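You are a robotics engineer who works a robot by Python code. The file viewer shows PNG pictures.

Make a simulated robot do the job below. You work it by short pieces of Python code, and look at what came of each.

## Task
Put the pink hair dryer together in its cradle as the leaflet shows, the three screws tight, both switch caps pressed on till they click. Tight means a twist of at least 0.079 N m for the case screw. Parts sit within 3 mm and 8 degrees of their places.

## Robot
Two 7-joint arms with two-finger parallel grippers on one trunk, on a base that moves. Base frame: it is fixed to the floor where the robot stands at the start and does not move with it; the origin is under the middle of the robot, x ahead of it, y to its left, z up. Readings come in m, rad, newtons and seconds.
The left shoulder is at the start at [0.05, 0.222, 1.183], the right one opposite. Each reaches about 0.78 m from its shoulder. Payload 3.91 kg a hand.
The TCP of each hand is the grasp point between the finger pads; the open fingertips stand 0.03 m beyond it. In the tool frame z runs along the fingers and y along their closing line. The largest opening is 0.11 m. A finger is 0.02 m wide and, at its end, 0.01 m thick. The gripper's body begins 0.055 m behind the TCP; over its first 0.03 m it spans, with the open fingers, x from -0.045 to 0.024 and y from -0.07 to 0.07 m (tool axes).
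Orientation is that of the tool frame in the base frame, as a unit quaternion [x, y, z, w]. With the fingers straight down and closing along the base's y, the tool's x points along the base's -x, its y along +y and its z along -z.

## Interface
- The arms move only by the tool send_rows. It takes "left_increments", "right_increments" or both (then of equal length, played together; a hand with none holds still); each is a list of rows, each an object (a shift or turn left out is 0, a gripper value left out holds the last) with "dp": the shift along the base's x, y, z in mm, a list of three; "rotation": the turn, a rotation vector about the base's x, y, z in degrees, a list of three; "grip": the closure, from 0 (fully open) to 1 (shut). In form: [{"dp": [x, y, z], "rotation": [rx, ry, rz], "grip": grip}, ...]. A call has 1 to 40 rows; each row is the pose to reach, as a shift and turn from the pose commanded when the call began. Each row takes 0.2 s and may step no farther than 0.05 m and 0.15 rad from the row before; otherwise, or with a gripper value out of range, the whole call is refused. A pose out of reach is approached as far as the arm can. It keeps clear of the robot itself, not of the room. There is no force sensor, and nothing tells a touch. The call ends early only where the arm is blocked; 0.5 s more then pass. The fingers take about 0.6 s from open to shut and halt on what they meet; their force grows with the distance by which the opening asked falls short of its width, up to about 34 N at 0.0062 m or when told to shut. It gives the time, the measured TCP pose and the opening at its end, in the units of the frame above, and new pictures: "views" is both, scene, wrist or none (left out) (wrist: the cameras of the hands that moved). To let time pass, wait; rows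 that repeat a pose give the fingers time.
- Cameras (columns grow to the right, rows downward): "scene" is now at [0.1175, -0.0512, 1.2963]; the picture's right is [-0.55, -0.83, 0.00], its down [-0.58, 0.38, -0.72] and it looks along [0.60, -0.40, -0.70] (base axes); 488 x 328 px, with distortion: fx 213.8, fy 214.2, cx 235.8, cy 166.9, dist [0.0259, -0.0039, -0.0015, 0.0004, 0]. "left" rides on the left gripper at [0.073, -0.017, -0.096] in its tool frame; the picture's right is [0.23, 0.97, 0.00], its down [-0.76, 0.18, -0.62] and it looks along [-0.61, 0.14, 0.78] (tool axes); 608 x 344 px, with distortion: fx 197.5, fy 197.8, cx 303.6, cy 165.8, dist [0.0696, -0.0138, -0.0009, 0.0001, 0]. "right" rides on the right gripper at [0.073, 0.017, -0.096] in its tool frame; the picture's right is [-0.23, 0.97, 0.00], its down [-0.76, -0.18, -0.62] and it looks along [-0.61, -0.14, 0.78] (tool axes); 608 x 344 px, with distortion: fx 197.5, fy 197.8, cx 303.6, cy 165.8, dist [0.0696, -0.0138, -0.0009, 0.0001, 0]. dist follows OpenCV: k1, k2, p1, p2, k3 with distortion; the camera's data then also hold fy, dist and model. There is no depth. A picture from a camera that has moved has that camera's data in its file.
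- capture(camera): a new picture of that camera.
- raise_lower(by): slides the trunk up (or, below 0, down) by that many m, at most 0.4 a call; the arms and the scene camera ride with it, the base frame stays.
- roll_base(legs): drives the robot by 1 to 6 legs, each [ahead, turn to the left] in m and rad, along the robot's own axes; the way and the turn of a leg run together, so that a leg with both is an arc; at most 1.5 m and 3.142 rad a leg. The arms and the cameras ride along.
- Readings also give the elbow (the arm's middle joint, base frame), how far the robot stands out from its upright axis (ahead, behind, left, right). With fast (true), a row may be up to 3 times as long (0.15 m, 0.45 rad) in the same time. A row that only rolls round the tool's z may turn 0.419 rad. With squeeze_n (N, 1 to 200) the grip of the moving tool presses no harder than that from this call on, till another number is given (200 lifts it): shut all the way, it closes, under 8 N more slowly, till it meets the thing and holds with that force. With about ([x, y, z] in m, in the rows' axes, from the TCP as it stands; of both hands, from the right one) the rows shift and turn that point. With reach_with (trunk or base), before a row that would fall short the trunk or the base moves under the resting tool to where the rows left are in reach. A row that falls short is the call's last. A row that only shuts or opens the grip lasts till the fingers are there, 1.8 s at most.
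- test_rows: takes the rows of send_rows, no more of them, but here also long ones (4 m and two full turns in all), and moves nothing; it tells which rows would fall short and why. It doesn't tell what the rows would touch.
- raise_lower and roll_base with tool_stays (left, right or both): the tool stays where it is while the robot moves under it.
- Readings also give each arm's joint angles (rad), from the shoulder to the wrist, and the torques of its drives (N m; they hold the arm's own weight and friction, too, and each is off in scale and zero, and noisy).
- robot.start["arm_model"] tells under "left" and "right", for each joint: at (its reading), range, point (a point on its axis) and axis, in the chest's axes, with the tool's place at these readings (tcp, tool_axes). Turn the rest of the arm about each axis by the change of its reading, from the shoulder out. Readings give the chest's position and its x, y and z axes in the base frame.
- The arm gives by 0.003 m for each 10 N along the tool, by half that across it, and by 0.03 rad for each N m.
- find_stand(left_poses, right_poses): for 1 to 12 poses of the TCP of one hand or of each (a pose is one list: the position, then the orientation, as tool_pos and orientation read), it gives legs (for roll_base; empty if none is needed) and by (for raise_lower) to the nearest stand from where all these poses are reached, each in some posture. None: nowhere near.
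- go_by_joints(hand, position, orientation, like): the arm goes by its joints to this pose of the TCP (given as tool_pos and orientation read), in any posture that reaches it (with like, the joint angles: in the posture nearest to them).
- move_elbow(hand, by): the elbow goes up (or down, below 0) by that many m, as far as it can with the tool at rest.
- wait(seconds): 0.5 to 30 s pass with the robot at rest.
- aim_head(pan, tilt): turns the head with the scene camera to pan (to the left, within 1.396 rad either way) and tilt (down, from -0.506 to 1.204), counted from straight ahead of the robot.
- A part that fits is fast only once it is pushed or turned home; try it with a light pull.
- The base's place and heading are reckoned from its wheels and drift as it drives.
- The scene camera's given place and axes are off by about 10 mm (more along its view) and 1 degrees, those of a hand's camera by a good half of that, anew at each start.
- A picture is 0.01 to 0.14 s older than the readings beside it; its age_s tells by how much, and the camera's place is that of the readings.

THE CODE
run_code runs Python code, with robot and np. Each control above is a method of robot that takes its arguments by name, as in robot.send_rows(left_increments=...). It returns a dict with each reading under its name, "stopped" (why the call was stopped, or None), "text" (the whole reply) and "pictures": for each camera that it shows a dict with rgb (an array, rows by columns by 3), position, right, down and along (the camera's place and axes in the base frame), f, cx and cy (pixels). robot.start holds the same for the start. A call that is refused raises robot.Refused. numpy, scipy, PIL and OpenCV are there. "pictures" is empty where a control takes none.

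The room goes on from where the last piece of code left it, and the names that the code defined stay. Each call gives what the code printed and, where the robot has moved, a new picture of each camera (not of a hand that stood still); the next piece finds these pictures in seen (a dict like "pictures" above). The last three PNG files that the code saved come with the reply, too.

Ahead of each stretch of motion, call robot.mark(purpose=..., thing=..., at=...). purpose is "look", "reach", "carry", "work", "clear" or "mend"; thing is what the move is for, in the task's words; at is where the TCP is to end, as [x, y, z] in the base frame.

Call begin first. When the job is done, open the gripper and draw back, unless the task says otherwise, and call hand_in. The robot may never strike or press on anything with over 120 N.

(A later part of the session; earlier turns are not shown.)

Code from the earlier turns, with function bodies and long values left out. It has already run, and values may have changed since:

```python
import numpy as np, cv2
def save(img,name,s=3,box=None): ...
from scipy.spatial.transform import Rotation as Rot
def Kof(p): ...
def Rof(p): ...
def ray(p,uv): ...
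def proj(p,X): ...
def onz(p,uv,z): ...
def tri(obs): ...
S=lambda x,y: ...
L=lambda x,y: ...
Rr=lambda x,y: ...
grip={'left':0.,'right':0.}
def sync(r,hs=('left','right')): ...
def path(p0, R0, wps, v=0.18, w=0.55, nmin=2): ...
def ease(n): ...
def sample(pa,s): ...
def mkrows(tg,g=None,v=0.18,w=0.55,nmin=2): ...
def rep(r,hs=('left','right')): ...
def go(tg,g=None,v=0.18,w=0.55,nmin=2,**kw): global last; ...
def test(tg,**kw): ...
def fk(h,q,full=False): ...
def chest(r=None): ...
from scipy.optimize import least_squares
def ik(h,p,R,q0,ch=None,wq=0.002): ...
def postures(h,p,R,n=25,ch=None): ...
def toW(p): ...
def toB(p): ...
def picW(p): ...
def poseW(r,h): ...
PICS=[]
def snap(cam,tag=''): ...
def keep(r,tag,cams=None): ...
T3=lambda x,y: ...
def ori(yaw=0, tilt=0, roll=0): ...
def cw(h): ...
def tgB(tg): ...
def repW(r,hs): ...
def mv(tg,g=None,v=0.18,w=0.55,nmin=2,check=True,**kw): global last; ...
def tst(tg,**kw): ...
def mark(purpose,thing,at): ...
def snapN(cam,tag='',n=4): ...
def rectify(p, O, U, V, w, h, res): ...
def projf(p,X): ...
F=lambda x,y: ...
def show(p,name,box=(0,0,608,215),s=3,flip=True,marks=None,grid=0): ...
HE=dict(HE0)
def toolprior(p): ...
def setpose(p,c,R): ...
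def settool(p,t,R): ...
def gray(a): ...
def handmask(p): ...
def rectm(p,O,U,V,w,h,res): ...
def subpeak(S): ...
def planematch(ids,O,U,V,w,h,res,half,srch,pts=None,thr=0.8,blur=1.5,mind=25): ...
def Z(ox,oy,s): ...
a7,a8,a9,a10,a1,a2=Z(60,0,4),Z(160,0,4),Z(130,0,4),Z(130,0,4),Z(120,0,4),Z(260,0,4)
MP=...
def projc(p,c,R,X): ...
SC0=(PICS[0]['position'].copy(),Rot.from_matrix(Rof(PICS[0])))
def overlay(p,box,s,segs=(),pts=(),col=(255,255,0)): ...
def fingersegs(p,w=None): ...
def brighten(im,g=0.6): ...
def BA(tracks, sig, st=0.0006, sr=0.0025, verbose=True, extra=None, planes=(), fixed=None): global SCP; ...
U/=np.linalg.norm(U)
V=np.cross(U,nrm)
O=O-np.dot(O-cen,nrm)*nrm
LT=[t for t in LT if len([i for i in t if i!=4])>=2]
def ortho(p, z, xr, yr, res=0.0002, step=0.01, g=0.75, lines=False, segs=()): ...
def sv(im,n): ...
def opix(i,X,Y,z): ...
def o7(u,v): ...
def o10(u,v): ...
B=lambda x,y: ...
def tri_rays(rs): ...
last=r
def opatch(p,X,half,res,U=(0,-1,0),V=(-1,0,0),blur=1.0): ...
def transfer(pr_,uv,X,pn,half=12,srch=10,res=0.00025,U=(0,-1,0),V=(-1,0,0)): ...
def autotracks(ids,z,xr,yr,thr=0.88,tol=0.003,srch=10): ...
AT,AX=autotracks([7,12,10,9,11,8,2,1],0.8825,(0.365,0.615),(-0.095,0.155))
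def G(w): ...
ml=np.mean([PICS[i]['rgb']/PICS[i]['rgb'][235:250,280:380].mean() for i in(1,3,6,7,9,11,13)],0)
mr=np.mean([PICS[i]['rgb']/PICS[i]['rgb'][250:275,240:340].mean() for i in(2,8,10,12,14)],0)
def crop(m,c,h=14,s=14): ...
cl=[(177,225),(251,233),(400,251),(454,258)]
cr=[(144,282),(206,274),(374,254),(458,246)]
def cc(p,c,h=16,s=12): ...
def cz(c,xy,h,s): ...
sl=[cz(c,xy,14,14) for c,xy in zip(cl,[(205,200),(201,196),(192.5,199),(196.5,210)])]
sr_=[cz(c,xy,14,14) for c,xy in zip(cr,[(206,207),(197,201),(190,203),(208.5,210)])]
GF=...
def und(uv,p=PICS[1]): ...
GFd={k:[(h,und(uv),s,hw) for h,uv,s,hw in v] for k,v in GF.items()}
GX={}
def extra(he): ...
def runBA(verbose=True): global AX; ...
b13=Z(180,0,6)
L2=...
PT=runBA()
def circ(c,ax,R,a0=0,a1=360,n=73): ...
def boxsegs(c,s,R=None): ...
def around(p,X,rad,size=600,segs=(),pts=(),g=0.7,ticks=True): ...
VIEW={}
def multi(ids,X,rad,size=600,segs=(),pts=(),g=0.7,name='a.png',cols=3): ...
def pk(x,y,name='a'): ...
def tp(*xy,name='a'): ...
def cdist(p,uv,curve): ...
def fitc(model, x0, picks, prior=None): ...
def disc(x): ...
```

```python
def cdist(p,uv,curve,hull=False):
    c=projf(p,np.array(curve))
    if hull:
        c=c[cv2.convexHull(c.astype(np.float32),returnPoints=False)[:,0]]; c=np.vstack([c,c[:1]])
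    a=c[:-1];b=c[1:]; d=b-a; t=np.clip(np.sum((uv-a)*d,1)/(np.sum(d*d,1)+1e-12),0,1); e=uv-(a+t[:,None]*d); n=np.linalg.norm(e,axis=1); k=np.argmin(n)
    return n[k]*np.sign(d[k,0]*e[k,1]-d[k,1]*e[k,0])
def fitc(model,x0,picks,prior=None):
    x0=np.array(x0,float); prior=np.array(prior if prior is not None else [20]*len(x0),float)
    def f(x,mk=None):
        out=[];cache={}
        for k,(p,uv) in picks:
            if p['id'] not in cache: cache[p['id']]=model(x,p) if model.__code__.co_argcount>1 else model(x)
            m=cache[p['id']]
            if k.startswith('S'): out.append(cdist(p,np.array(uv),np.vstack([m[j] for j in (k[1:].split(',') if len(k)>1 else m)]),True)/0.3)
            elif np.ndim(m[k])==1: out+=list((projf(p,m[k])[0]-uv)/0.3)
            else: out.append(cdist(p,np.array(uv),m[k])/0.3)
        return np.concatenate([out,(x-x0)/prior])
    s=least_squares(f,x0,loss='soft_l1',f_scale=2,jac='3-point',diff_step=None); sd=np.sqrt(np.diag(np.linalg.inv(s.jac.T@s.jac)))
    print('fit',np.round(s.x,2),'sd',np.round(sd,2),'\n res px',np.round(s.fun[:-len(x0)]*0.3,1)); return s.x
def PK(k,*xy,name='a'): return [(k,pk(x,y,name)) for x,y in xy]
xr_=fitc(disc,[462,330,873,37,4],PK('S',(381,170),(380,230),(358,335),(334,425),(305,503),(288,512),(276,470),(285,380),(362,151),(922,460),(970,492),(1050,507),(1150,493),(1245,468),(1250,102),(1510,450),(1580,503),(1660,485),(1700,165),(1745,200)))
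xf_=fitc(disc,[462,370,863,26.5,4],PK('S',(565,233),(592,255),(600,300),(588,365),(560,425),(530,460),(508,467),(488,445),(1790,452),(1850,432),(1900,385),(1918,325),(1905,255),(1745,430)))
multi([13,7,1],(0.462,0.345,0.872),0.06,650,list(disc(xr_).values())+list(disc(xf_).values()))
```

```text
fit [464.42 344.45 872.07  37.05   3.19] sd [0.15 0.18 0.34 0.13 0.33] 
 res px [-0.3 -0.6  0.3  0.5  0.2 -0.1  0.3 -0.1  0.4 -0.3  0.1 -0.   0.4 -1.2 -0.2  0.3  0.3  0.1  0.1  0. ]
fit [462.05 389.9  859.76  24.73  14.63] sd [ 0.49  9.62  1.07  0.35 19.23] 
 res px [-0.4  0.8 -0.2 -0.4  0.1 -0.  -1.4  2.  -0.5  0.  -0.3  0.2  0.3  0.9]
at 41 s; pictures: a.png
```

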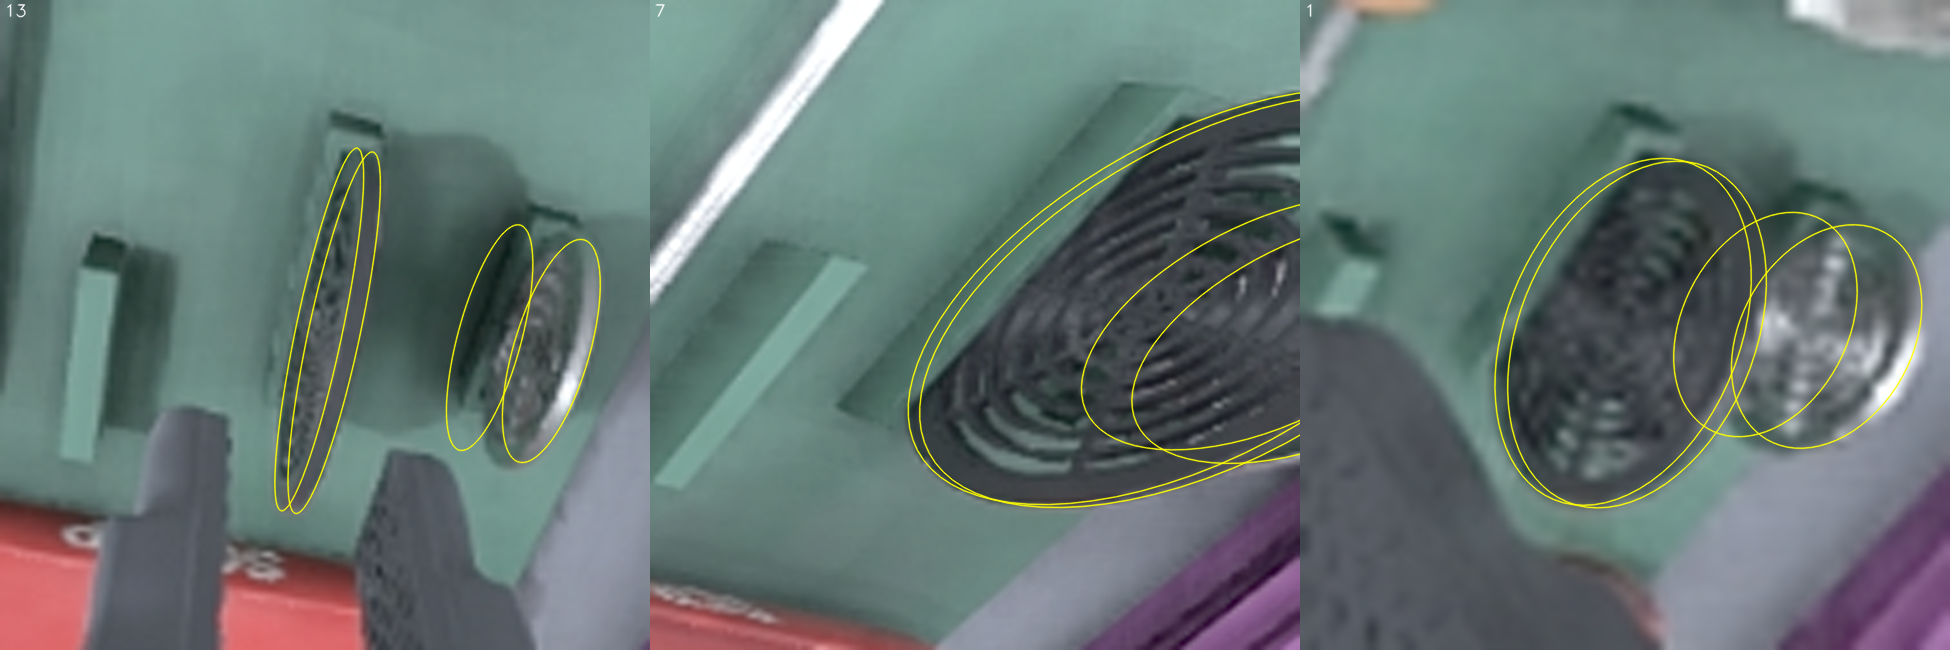

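```python
for p in PICS:
    if p['cam']!='scene' and p['id']!=5: print(p['id'],p['cam'][0],'T-read',np.round((p['T'][0]-p['tool'][0])*1e3,1),np.round(np.degrees((p['T'][1]*p['tool'][1].inv()).as_rotvec()),2),'T-cmd',np.round((p['T'][0]-p['cmd'][0])*1e3,1),np.round(np.degrees((p['T'][1]*p['cmd'][1].inv()).as_rotvec()),2))
def handmask(p):
    if p['cam']=='scene': return np.ones((328,488),np.uint8)
    m=np.ones((344,608),np.uint8); q=dict(p); setpose(q,*HE[p['cam']]); w=p['w']/2
    for s in(-1,1):
        for pts in ([[x,s*(w+y),z] for x in(-.0115,.0115) for y,z in((-.001,.032),(.012,.032),(.018,.008),(-.001,-.06),(.018,-.06))],
                    [[x,s*(w+y),z] for x in(-.0135,.0135) for y,z in((0,.01),(.026,.008),(0,-.06),(.028,-.06))],
                    [[x,s*(w+y),z] for x in(-.016,.02) for y,z in((0,-.04),(.034,-.04),(0,-.07),(.034,-.07))]):
            cv2.fillConvexPoly(m,cv2.convexHull(projf(q,np.array(pts)).astype(np.int32)),0)
    cv2.fillPoly(m,[np.array([(50,344),(110,255),(157,194),(465,231),(505,290),(545,344)] if p['cam']=='left' else [(70,344),(92,325),(130,257),(478,210),(540,285),(570,344)])],0)
    return m
for p in PICS: p.pop('mask',None)
def shot(h,tag='',n=4):
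    p=snapN(h,tag,n); settool(p,*toolprior(p)); return p
mark('reach','rear grille',(0.4644,0.3445,0.914))
mv({'left':[((0.4644,0.344,0.952),ori()),((0.4644,0.344,0.915),ori(),0.08)]},v=0.1)
p=shot('left','at rear grille')
multi([p['id']],(0.4644,0.3445,0.885),0.055,900,list(disc(xr_).values())+fingersegs(p))
```

```text
1 l T-read [-0.3  0.3  0.5] [0.07 0.05 0.02] T-cmd [-0.3  0.3  0.5] [0.07 0.05 0.02]
2 r T-read [ 0.2 -0.1  0.1] [-0.02 -0.02  0.03] T-cmd [ 0.2 -0.1  0.1] [-0.02 -0.02  0.03]
3 l T-read [0.6 0.1 0.1] [ 0.04 -0.   -0.07] T-cmd [-0.8  0.1  0.4] [-0.16 -0.   -0.13]
6 l T-read [ 0.5 -1.  -0.4] [ 0.12  0.14 -0.04] T-cmd [-0.5  0.1 -0.1] [-0.22 -0.02 -0.21]
7 l T-read [ 0.  -0.4  0.3] [0.1  0.27 0.13] T-cmd [-0.6  0.2 -0.1] [0.12 0.04 0.03]
8 r T-read [ 0.9  1.1 -0.2] [ 0.   -0.14 -0.  ] T-cmd [ 0.1 -0.  -0.2] [-0.24 -0.05 -0.1 ]
9 l T-read [ 0.4  0.2 -0.6] [ 0.16 -0.03  0.1 ] T-cmd [-0.  -0.  -0.5] [-0.16 -0.09  0.02]
10 r T-read [-0.4 -0.9 -0.2] [0.09 0.02 0.03] T-cmd [-0.   0.5  0.2] [-0.08  0.18  0.08]
11 l T-read [-0.1  0.   0.2] [ 0.15  0.06 -0.05] T-cmd [-0.2 -0.2 -0.1] [-0.17  0.    0.11]
12 r T-read [ 0.2 -0.8 -0.5] [ 0.1  -0.02 -0.02] T-cmd [ 0.3  0.8 -0.2] [-0.06 -0.02  0.03]
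13 l T-read [ 0.5 -0.9  1.3] [-0.02  0.05 -0.06] T-cmd [-0.5  0.7 -0.3] [-0.21 -0.43 -0.04]
14 r T-read [ 0.6 -0.7 -0.6] [ 0.14  0.06 -0.03] T-cmd [-0.4  0.6  0.2] [-0.19 -0.1  -0.14]
t 42.5 stopped None
  left [0.4645 0.3449 0.9152] err mm [0.1 0.9 0.2] deg [-0.2  -0.36 -0.1 ] w 0.0221 
    q [1.297, 1.26, -1.51, 1.901, 1.422, -1.403, 0.646] tq [7.24, 1.63, 4.95, 0.53, 0.08, -0.09, 0.02]
pic 15 left at rear grille
at 43 s; pictures: scene, left, a.png
```

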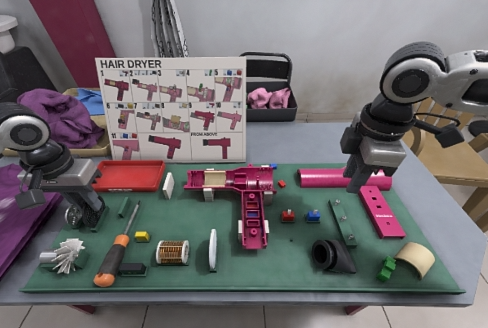

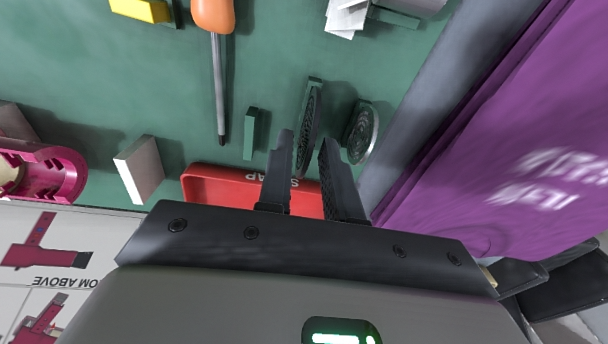

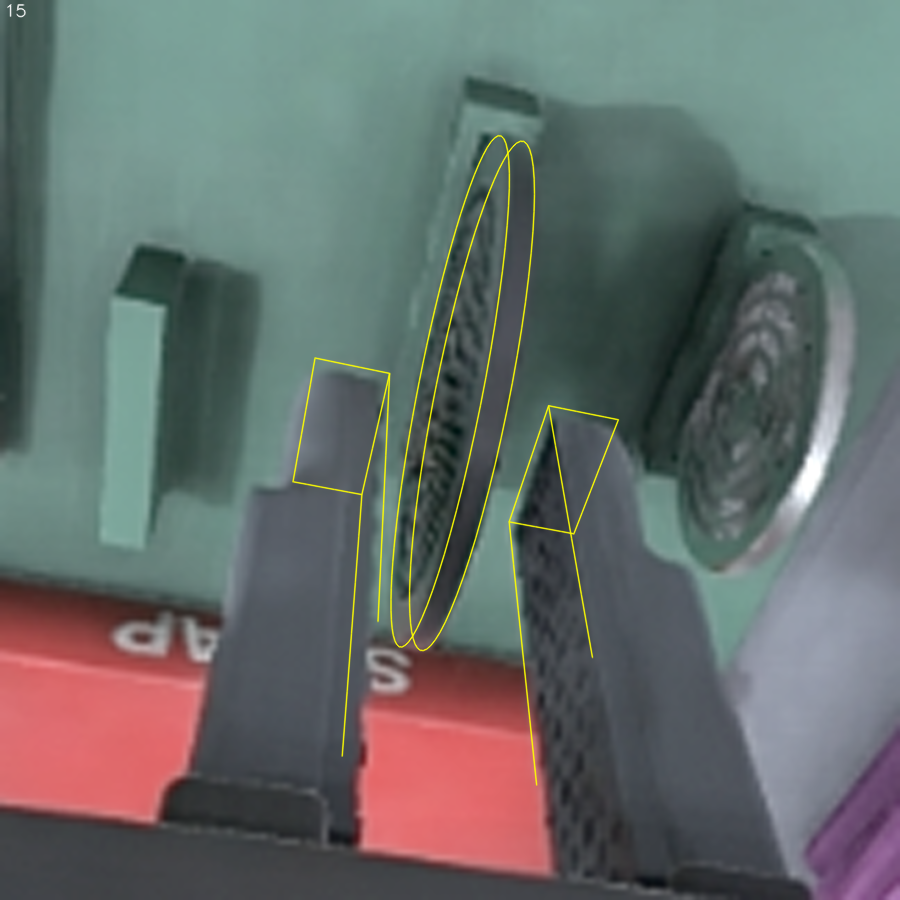

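```python
OFF={'left':np.array([-0.00045,0.0001,-0.0001]),'right':np.array([0,0.0005,0])}
def toolprior(p):
    (a,Ra),(b,Rb)=p['tool'],p['cmd']
    if np.linalg.norm(a-b)>0.003 or (Ra*Rb.inv()).magnitude()>0.015: return a,Ra
    return 0.3*a+0.7*(b+OFF[p['cam']]*(p['id']>2)),Rot.from_rotvec(0.35*(Rb*Ra.inv()).as_rotvec())*Ra
def setgrip(h,w,**kw):
    global last
    g=1.0 if w is None else G(w); r=robot.send_rows(**{h+'_increments':[{'grip':g}]},**kw); last=r; grip[h]=g; repW(r,(h,)); return r
mark('reach','rear grille',(0.4644,0.344,0.915))
setgrip('left',None,squeeze_n=20)
p=shot('left','rear grille gripped')
multi([p['id']],(0.4644,0.3445,0.885),0.055,700,list(disc(xr_).values()))
sv(np.hstack([ortho(PICS[i],0.85,(0.30,0.40),(-0.38,-0.24),0.00025,g=0.7) for i in(8,0,2)]),'b.png')
```

```text
t 43.5 stopped None
  left [0.4644 0.3451 0.9152] err mm [0.  1.1 0.2] deg [ 0.03 -0.34  0.24] w 0.0025 
    q [1.297, 1.26, -1.508, 1.901, 1.421, -1.403, 0.651] tq [7.5, 1.51, 4.98, 0.77, 0.18, -0.07, 0.01]
pic 16 left rear grille gripped
at 44 s; pictures: scene, left, a.png, b.png
```

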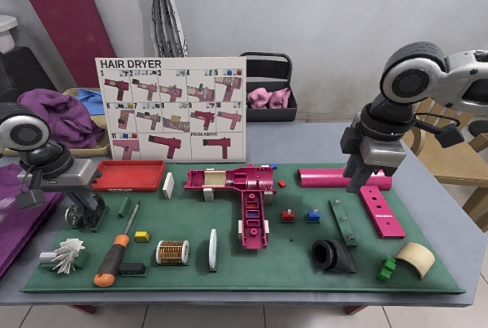

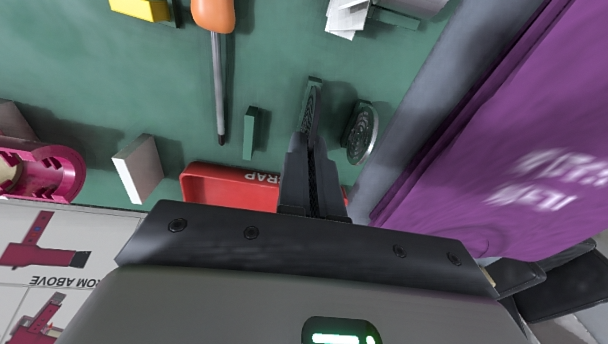

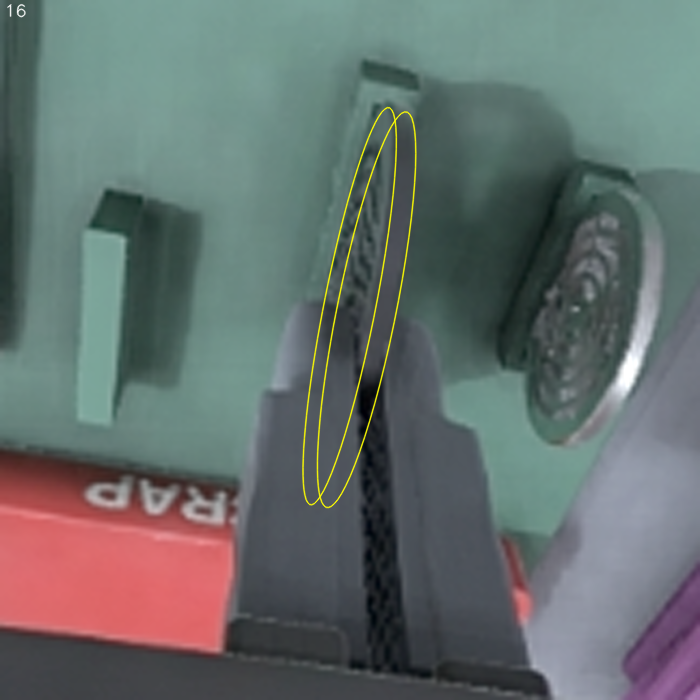

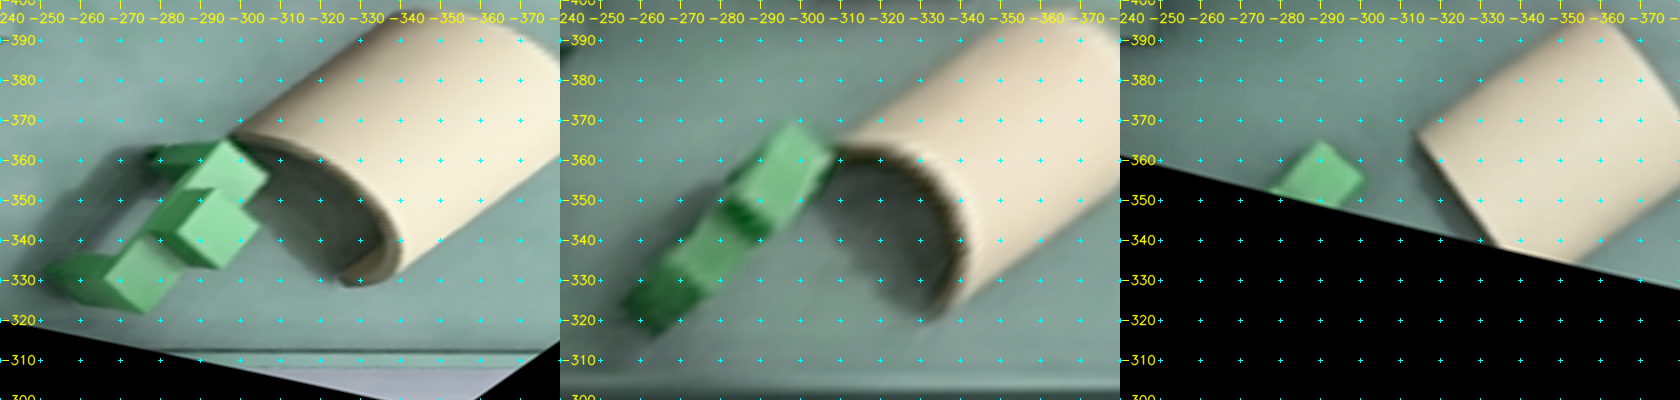

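```python
t0,R0=p['T']; held=R0.inv().apply(np.array(xr_[:3])/1000-t0); print(held)
mark('carry','rear grille',(0.5515,-0.0765,0.968))
mv({'left':[((0.4644,0.344,0.955),ori(),0.09),((0.47,0.325,0.995),ori()),((0.545,-0.05,0.995),ori(),0.25),((0.552,-0.0765,0.968),ori(),0.1)],
    'right':[((0.343,-0.279,0.965),ori(48))]})
p=shot('left','rear grille hover'); pc=shot('right','over clamp')
def register(p,rad=0.16,st=0.0005,sr=0.002,thr=0.86,excl=None,quiet=False):
    # landmark based correction of the tool pose
    t,R=toolprior(p); settool(p,t,R); obs=[]
    for tr,x in zip(AT,AX):
        if np.linalg.norm(x[:2]-t[:2])>rad or (excl and excl(x)): continue
        dv=(p['position']-x)/np.linalg.norm(p['position']-x)
        i=max(tr,key=lambda i:np.dot((PICS[i]['position']-x)/np.linalg.norm(PICS[i]['position']-x),dv)-0.3*max(0,np.linalg.norm(PICS[i]['position']-x)-0.22)+(0 if i!=p['id'] else -9))
        uv,mx=transfer(PICS[i],tr[i],x,p,srch=12)
        if mx>thr: obs.append((x,uv))
    if len(obs)<4: print('too few landmarks',len(obs)); return
    Xs=np.array([o[0] for o in obs]); uv=np.array([o[1] for o in obs]); he=HE[p['cam']]
    def f(x):
        tt=t+x[:3]*1e-3; RR=Rot.from_rotvec(x[3:]*1e-2)*R
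        return np.concatenate([((projc(p,tt+RR.apply(he[0]),(RR*he[1]).as_matrix(),Xs)-uv)/0.4).ravel(),x/np.array([st*1e3]*3+[sr*100]*3)])
    s=least_squares(f,np.zeros(6),loss='soft_l1'); x=s.x; settool(p,t+x[:3]*1e-3,Rot.from_rotvec(x[3:]*1e-2)*R); p['obs']=obs
    e=np.linalg.norm(projf(p,Xs)-uv,axis=1)
    if not quiet: print('reg',p['id'],'n',len(obs),'med %.2f'%np.median(e),'T-cmd mm',np.round((p['T'][0]-p['cmd'][0])*1e3,2),'deg',np.round(np.degrees((p['T'][1]*p['cmd'][1].inv()).as_rotvec()),2))
register(p)
ZR=0.8823; XA=0.5517
def ribs(Y,Rin): return [[(XA+s*Rin,Y-.001,ZR),(XA+s*(Rin-.005),Y-.001,ZR),(XA+s*(Rin-.005),Y+.001,ZR),(XA+s*Rin,Y+.001,ZR)] for s in(-1,1)]
def inW(p,pts): return p['T'][0]+p['T'][1].apply(pts)
def discT(c,R,t): return [circ(np.array(c)+[0,s*t/2,0],[0,1,0],R) for s in(-1,1)]
held[1]=0
multi([p['id']],(XA,-0.0765,0.90),0.06,1000,[inW(p,c) for c in discT(held,0.037,0.003)]+sum([ribs(y,0.0378) for y in(-.052,-.061,-.073,-.080)],[]))
print(inW(p,held))
```

```text
[-0.0002  0.      0.0429]
t 47.0 stopped None
  left [ 0.5518 -0.0763  0.9683] err mm [-0.2  0.2  0.3] deg [ 0.04 -0.46  0.24] w 0.0029 
    q [1.497, -0.087, -1.534, 1.059, 1.478, -1.569, 1.145] tq [12.82, -0.31, 4.71, 0.54, 0.06, -0.09, 0.06]
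  right [ 0.3429 -0.2788  0.9655] err mm [-0.1  0.2  0.5] deg [-0.1  -0.06  0.28] w 0.0298 
    q [1.504, 1.442, -1.62, 2.468, 1.475, -1.506, 0.19] tq [5.5, -0.25, 4.2, -0.06, 0.03, -0.06, -0.01]
pic 17 left rear grille hover
pic 18 right over clamp
reg 17 n 35 med 0.43 T-cmd mm [0.1  0.18 0.15] deg [ 0.03 -0.29  0.27]
[ 0.5525 -0.0763  0.9252]
at 47 s; pictures: scene, right, left, a.png
```

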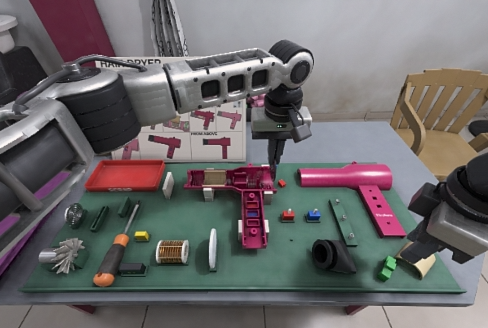

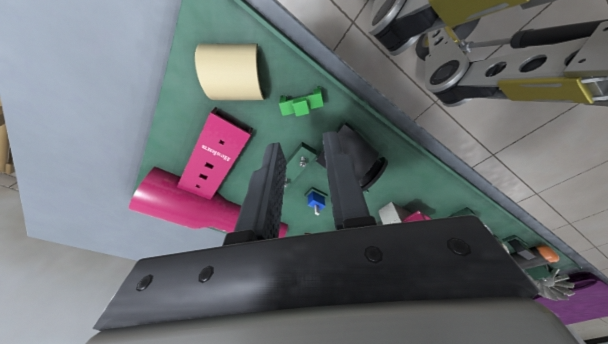

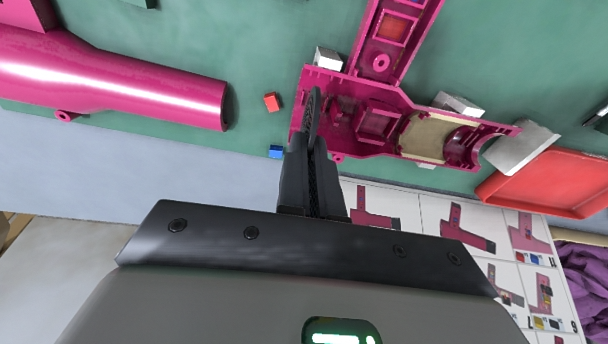

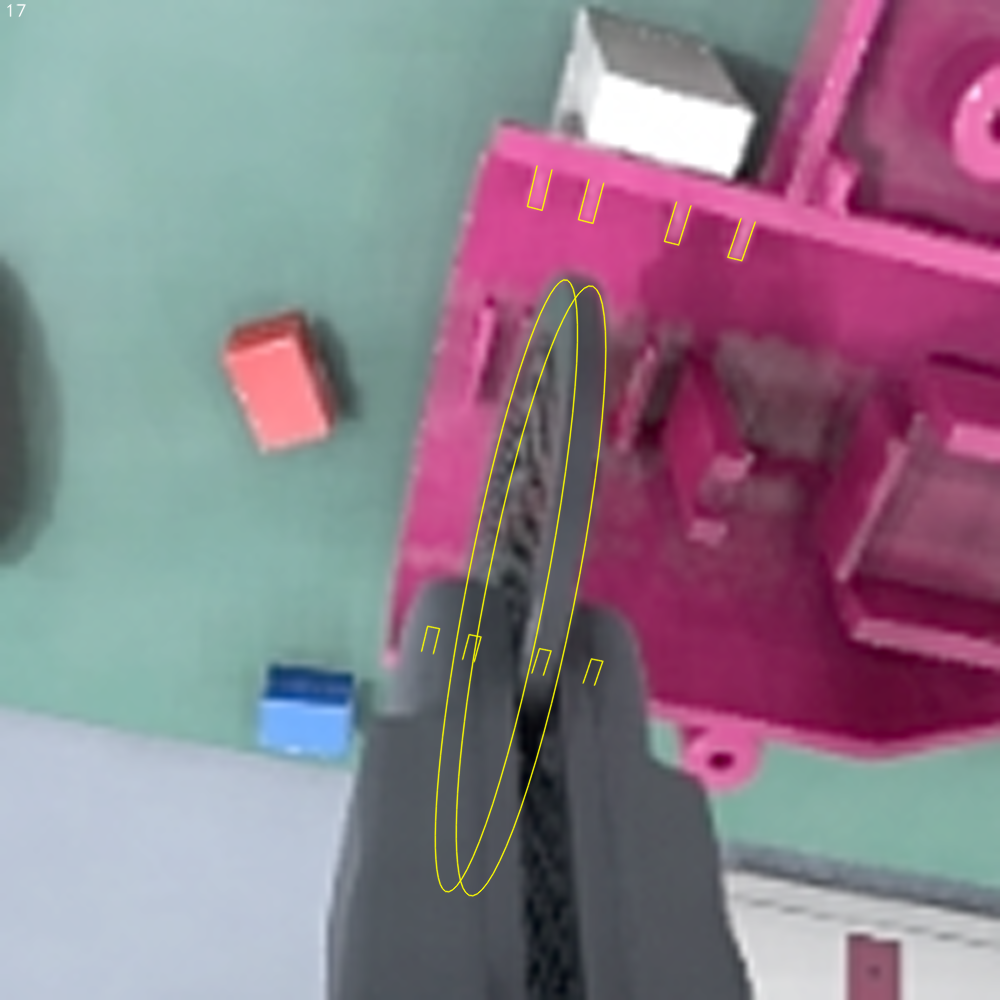

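```python
mark('carry','rear grille',(0.5513,-0.0767,0.9256))
mv({'left':[((0.5513,-0.0767,0.95),ori(-0.2),0.05),((0.5513,-0.0767,0.9256),ori(-0.2),0.03)]})
p=shot('left','rear grille in'); register(p)
multi([p['id']],(XA,-0.0765,0.885),0.05,900,[inW(p,c) for c in discT(held,0.037,0.003)])
print(inW(p,held))
```

```text
t 48.8 stopped None
  left [ 0.551  -0.0764  0.9284] err mm [-0.3  0.3  2.8] deg [ 0.04 -0.46  0.44] w 0.0029 
    q [1.422, -0.093, -1.567, 1.042, 1.426, -1.506, 1.14] tq [11.12, -2.06, 3.99, 0.2, 0.11, -0.01, 0.0]
pic 19 left rear grille in
reg 19 n 31 med 0.47 T-cmd mm [-0.29  0.52  1.22] deg [ 0.03 -0.31  0.48]
[ 0.5514 -0.0762  0.8839]
at 49 s; pictures: scene, left, a.png
```

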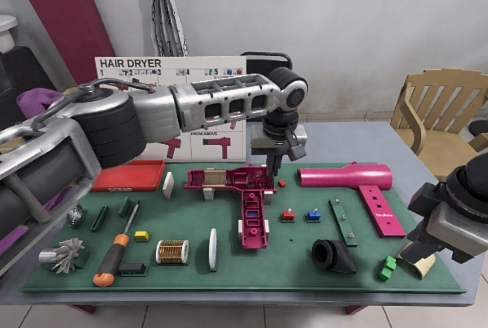

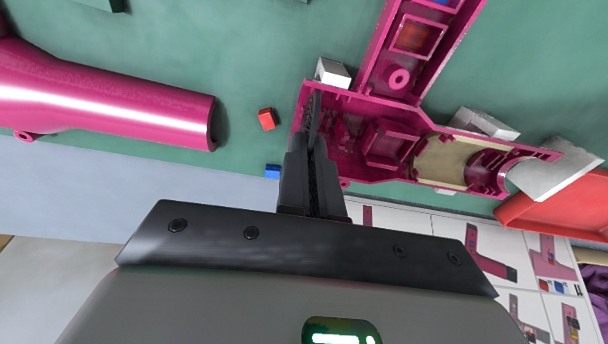

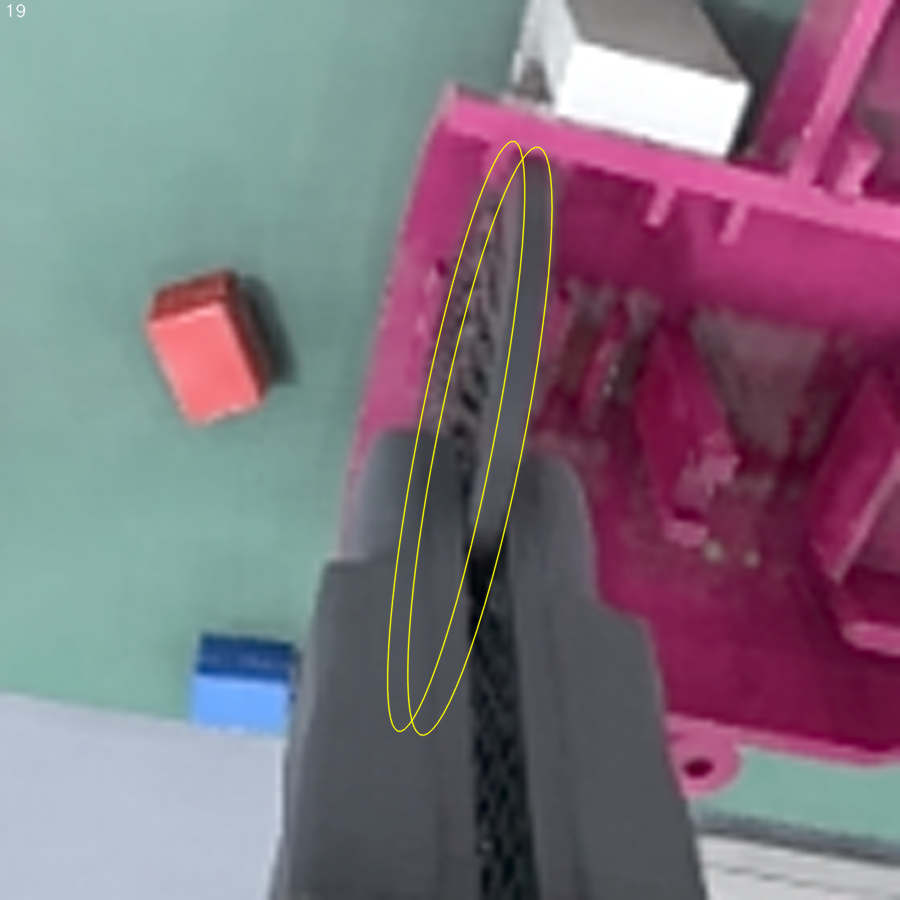

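```python
def enh(p,f):
    q=dict(p); a=p['rgb'].astype(np.float32); v=f(a); q['rgb']=np.repeat(np.clip(v,0,255).astype(np.uint8)[...,None],3,2); return q
gch=lambda a:a[...,1]*3.0
ims=[overlay(enh(PICS[i],gch),(285,70,345,160),10,[inW(PICS[i],c) for c in discT(held,0.037,0.003)]) for i in(16,17,19)]
sv(np.hstack(ims),'a.png')
s=snapN('scene','rear grille in'); 
def regscene(s,quiet=False):
    obs=[]
    t0=s['position'].copy(); R0=Rot.from_matrix(Rof(s))
    # start from the calibrated mount error
    dR=SCP[1]*SC0[1].inv(); t0=t0+SCP[0]-SC0[0]; R0=dR*R0; setpose(s,t0,R0)
    for t in LT:
        if 4 in t and len(t)>2:
            x=tri([(PICS[i],tuple(v)) for i,v in t.items() if i!=4])[0]
            uv,mx=transfer(PICS[6],projf(PICS[6],x)[0],x,s,half=14,srch=10,res=0.001,U=U,V=V)
            if mx>0.85: obs.append((x,uv))
    print(len(obs)); return obs
sv(brighten(overlay(s,(235,140,305,205),14),0.7),'b.png')
```

```text
pic 20 scene rear grille in
at 49 s; pictures: a.png, b.png
```

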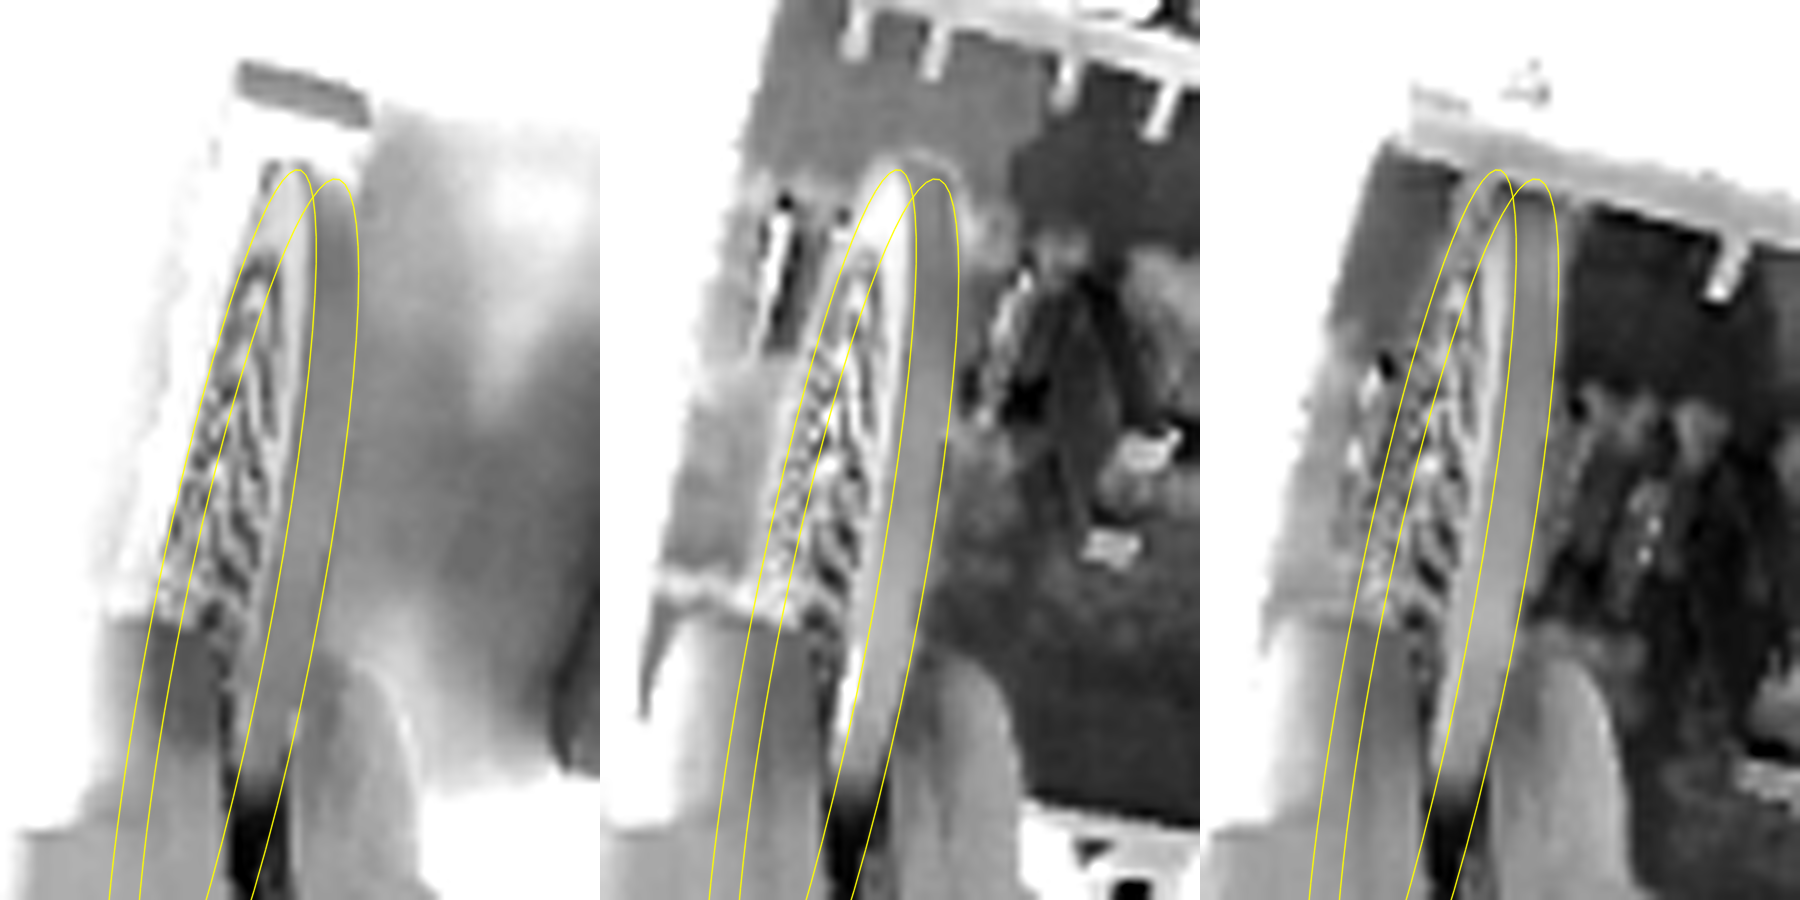

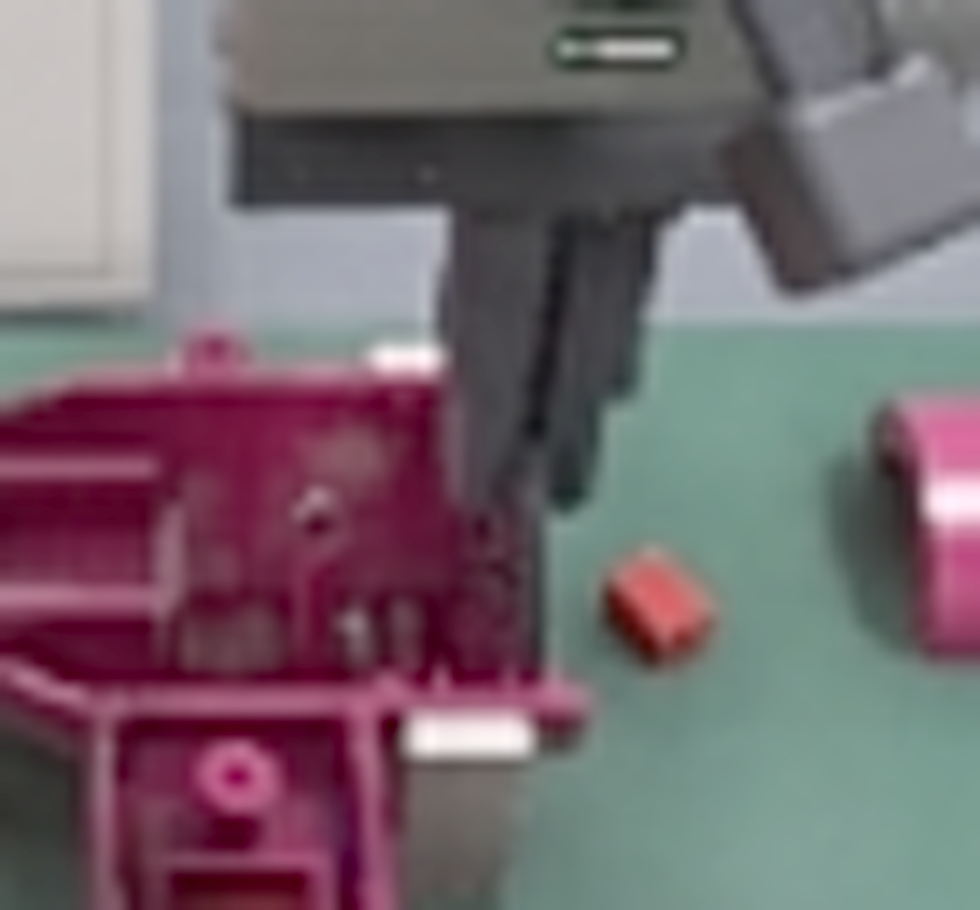

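```python
def register(p,rad=0.16,st=0.0005,sr=0.002,thr=0.86,excl=None,quiet=False,refs=(),use_read=False):
    t,R=p['tool'] if use_read else toolprior(p); settool(p,t,R); obs=[]
    for tr,x in zip(AT,AX):
        if np.linalg.norm(x[:2]-t[:2])>rad or (excl and excl(x)): continue
        dv=(p['position']-x)/np.linalg.norm(p['position']-x)
        cand={i:(PICS[i],tr[i]) for i in tr if i!=p['id']}
        for q in refs: cand[q['id']]=(q,projf(q,x)[0])
        order=sorted(cand,key=lambda i:-(np.dot((PICS[i]['position']-x)/np.linalg.norm(PICS[i]['position']-x),dv)-0.3*max(0,np.linalg.norm(PICS[i]['position']-x)-0.22)))
        if refs: order=[i for i in order if i in [q['id'] for q in refs]]
        uv,mx=transfer(*cand[order[0]],x,p,srch=12)
        if mx>thr: obs.append((x,uv))
    if len(obs)<4: print('too few landmarks',len(obs)); return
    Xs=np.array([o[0] for o in obs]); uv=np.array([o[1] for o in obs]); he=HE[p['cam']]
    def f(x):
        tt=t+x[:3]*1e-3; RR=Rot.from_rotvec(x[3:]*1e-2)*R
        return np.concatenate([((projc(p,tt+RR.apply(he[0]),(RR*he[1]).as_matrix(),Xs)-uv)/0.3).ravel(),x/np.array([st*1e3]*3+[sr*100]*3)])
    s=least_squares(f,np.zeros(6),loss='cauchy',f_scale=1.5); x=s.x; settool(p,t+x[:3]*1e-3,Rot.from_rotvec(x[3:]*1e-2)*R); p['obs']=obs
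    e=np.linalg.norm(projf(p,Xs)-uv,axis=1)
    if not quiet: print('reg',p['id'],'n',len(obs),'med %.2f'%np.median(e),'T-cmd mm',np.round((p['T'][0]-p['cmd'][0])*1e3,2),'deg',np.round(np.degrees((p['T'][1]*p['cmd'][1].inv()).as_rotvec()),2))
register(PICS[17]); register(PICS[19],st=0.002,use_read=True); register(PICS[19],st=0.002,use_read=True,refs=[PICS[17]]); print(inW(PICS[19],held))
multi([7,12,11,17],(XA,-0.068,0.85),0.025,480,cols=4)
```

```text
reg 17 n 35 med 0.43 T-cmd mm [0.12 0.2  0.06] deg [ 0.03 -0.28  0.25]
reg 19 n 34 med 0.52 T-cmd mm [-0.4   0.55  1.37] deg [-0.02 -0.43  0.5 ]
reg 19 n 42 med 0.34 T-cmd mm [-0.31  0.64  1.53] deg [-0.18 -0.42  0.51]
[ 0.5515 -0.0762  0.8842]
at 49 s; pictures: a.png
```

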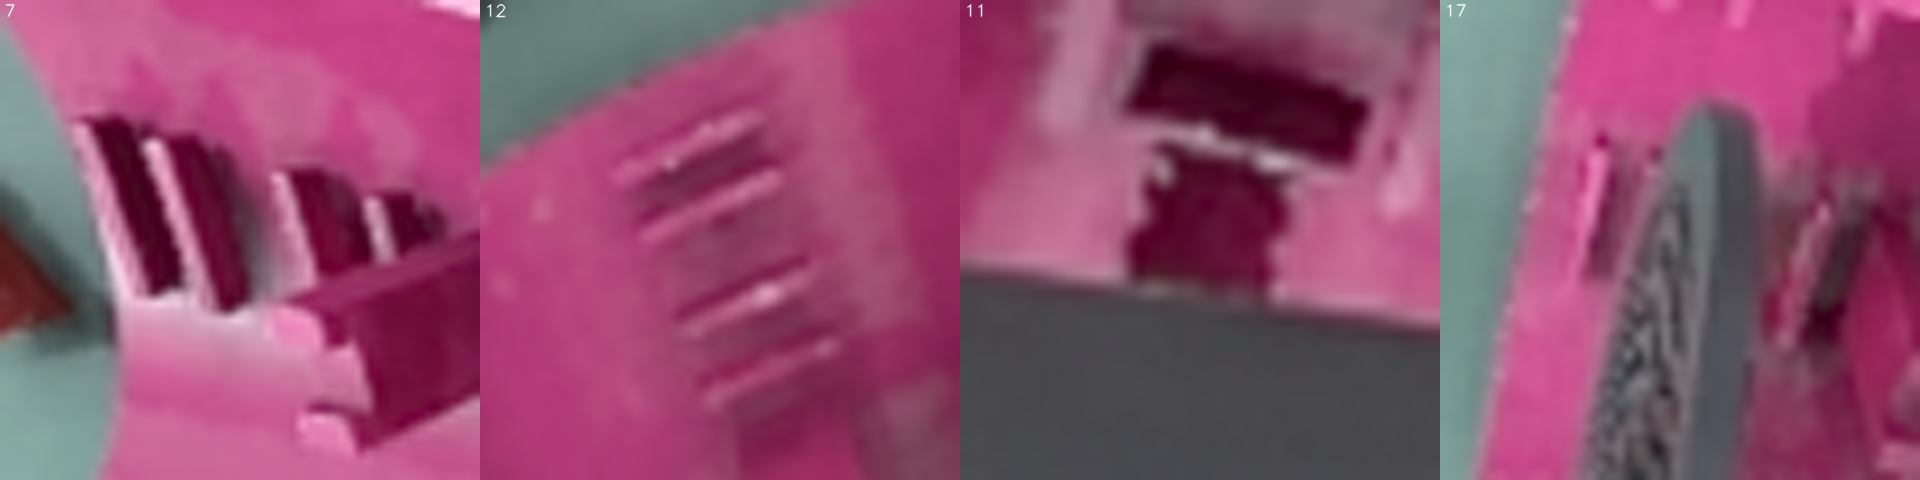

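```python
tp((82,125),(760,118));tp((135,300),(617,172));tp((152,145),(780,176));tp((205,312),(640,236))
p7,uv=pk(183,288); o,d=ray(p7,uv); print(o+d*(-0.079-o[1])/d[1])
p7,uv=pk(250,305); o,d=ray(p7,uv); print(o+d*(-0.072-o[1])/d[1])
print(PICS[16]['T'][0],PICS[15]['T'][0])
```

```text
[543.  -79.4 852. ] [[0.0, 0.0], [0.0, -0.0]]
[560.5 -80.5 852. ] [[-0.3, -0.5], [-0.3, 0.3]]
[543.  -72.8 852.2] [[-0.1, -0.1], [-0.1, 0.1]]
[560.3 -73.2 852.1] [[-0.0, -0.0], [-0.0, 0.0]]
[ 0.5605 -0.079   0.8462]
[ 0.5605 -0.072   0.8464]
[0.4641 0.3444 0.915 ] [0.4644 0.3444 0.9151]
at 49 s; pictures: none, as the robot has not moved
```

```python
xf_=np.array([464,394,861,26,3.2])
multi([13,15,1],(0.464,0.394,0.861),0.035,600,list(disc(xf_).values()))
mark('clear','rear grille',(0.5513,-0.0767,0.985))
setgrip('left',0.02)
mv({'left':[((0.5513,-0.0767,0.968),ori(),0.1)]})
p=shot('left','rear grille released'); register(p,refs=[PICS[17]],excl=lambda x:x[1]<-0.06 and x[0]>0.512)
multi([p['id']],(XA,-0.0765,0.885),0.05,700,list(disc([551.7,-76.5,883,37,3]).values()),name='b.png')
```

```text
t 49.4 stopped None
  left [ 0.5501 -0.0751  0.9255] err mm [-1.2  1.6 -0.1] deg [-0.08 -0.47 -0.01] w 0.02 
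    q [1.421, -0.093, -1.569, 1.042, 1.424, -1.504, 1.131] tq [12.16, -1.05, 4.36, 0.4, 0.11, -0.14, 0.02]
t 50.5 stopped None
  left [ 0.5517 -0.0759  0.9686] err mm [0.4 0.8 0.6] deg [-0.18 -0.59  0.24] w 0.02 
    q [1.484, -0.086, -1.515, 1.066, 1.456, -1.58, 1.148] tq [12.9, -0.46, 4.69, 0.65, 0.19, -0.18, 0.08]
pic 21 left rear grille released
reg 21 n 42 med 0.17 T-cmd mm [0.35 0.38 0.11] deg [-0.09 -0.45  0.34]
at 51 s; pictures: scene, left, a.png, b.png
```

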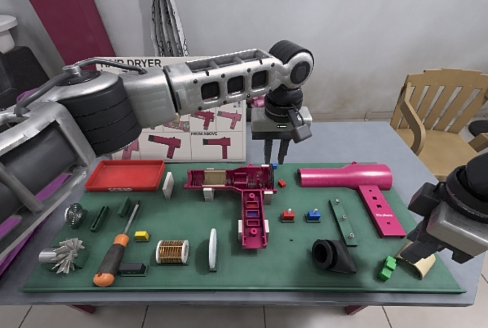

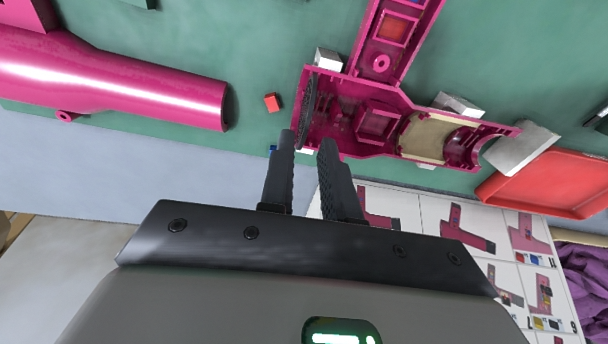

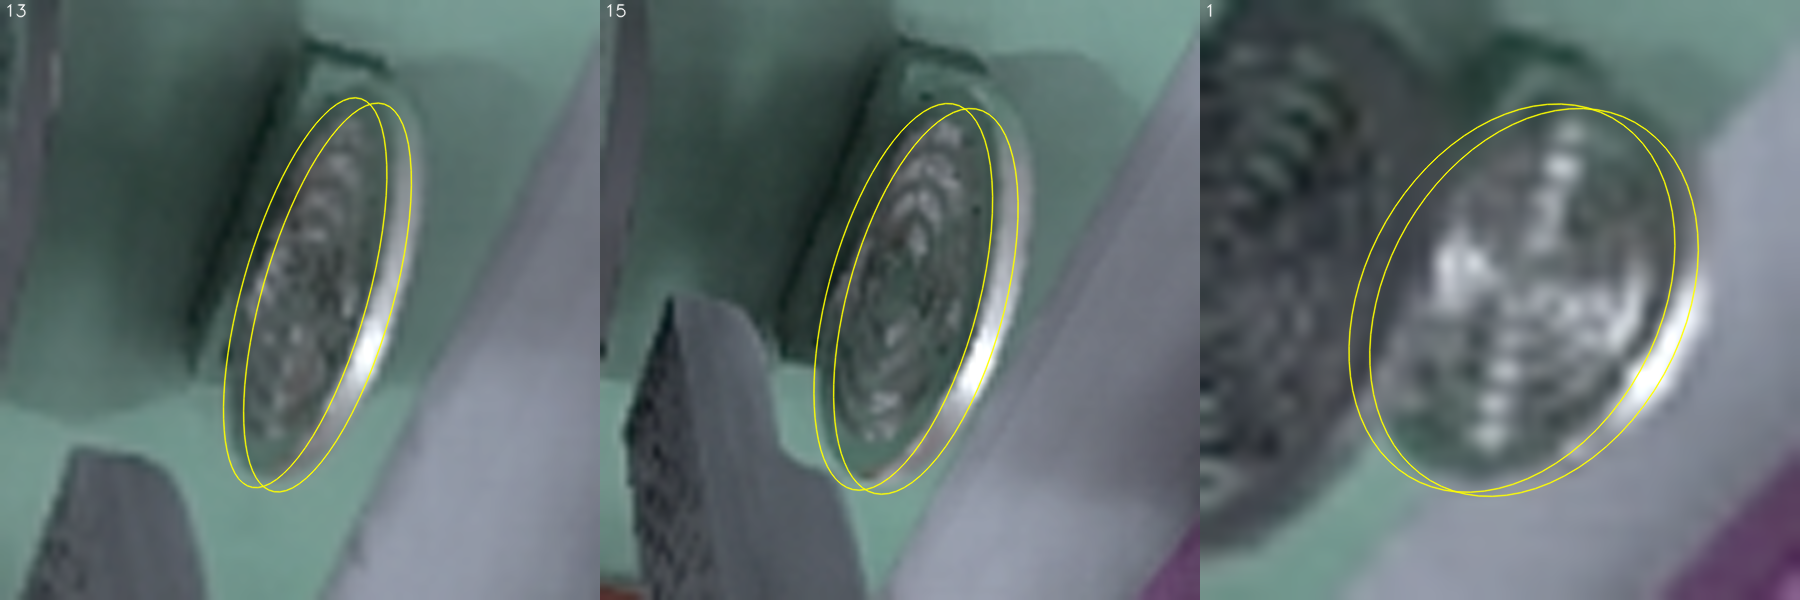

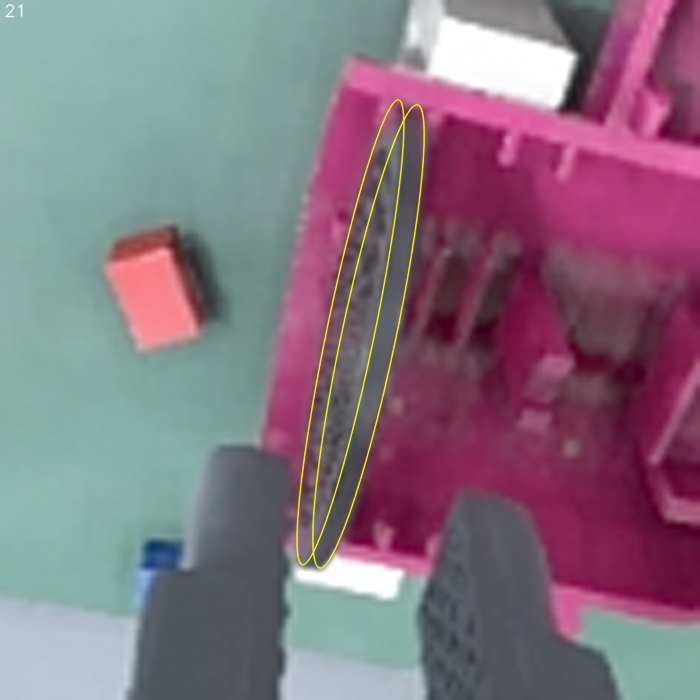

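```python
xf_=fitc(disc,[464.3,395,861,26.3,3],PK('S',(424,180),(408,300),(372,400),(330,465),(285,487),(385,88),(1032,180),(1015,300),(985,390),(940,460),(885,487),(985,88),(1712,300),(1660,405),(1580,460),(1490,480)),prior=[2,3,1,0.5,0.1])
c=xf_[:3]/1000
mark('reach','front grille',(c[0],c[1],c[2]+0.038))
mv({'left':[((0.53,0.0,0.98),ori(),0.25),((c[0]+0.005,c[1]-0.03,0.965),ori(),0.25),((c[0],c[1]-0.0004,0.935),ori(),0.12),((c[0],c[1]-0.0004,c[2]+0.038),ori(),0.07)]})
p=shot('left','at front grille')
multi([p['id']],c+[0,0,0.01],0.045,700,list(disc(xf_).values())+fingersegs(p))
```

```text
fit [462.51 395.22 860.34  26.57   3.  ] sd [0.39 0.39 0.76 0.2  0.1 ] 
 res px [ 0.2 -0.4 -0.6 -0.6 -0.2  0.4  0.2  0.6  0.2  0.1  0.  -0.5 -0.3 -0.4  0.4  0.6]
t 54.1 stopped None
  left [0.4613 0.3967 0.899 ] err mm [-1.2  1.9  0.7] deg [-0.19 -0.48  0.24] w 0.02 
    q [1.239, 1.333, -1.501, 1.803, 1.431, -1.335, 0.485] tq [6.49, 2.64, 4.97, 0.43, 0.02, -0.02, 0.07]
pic 22 left at front grille
at 54 s; pictures: scene, left, a.png
```

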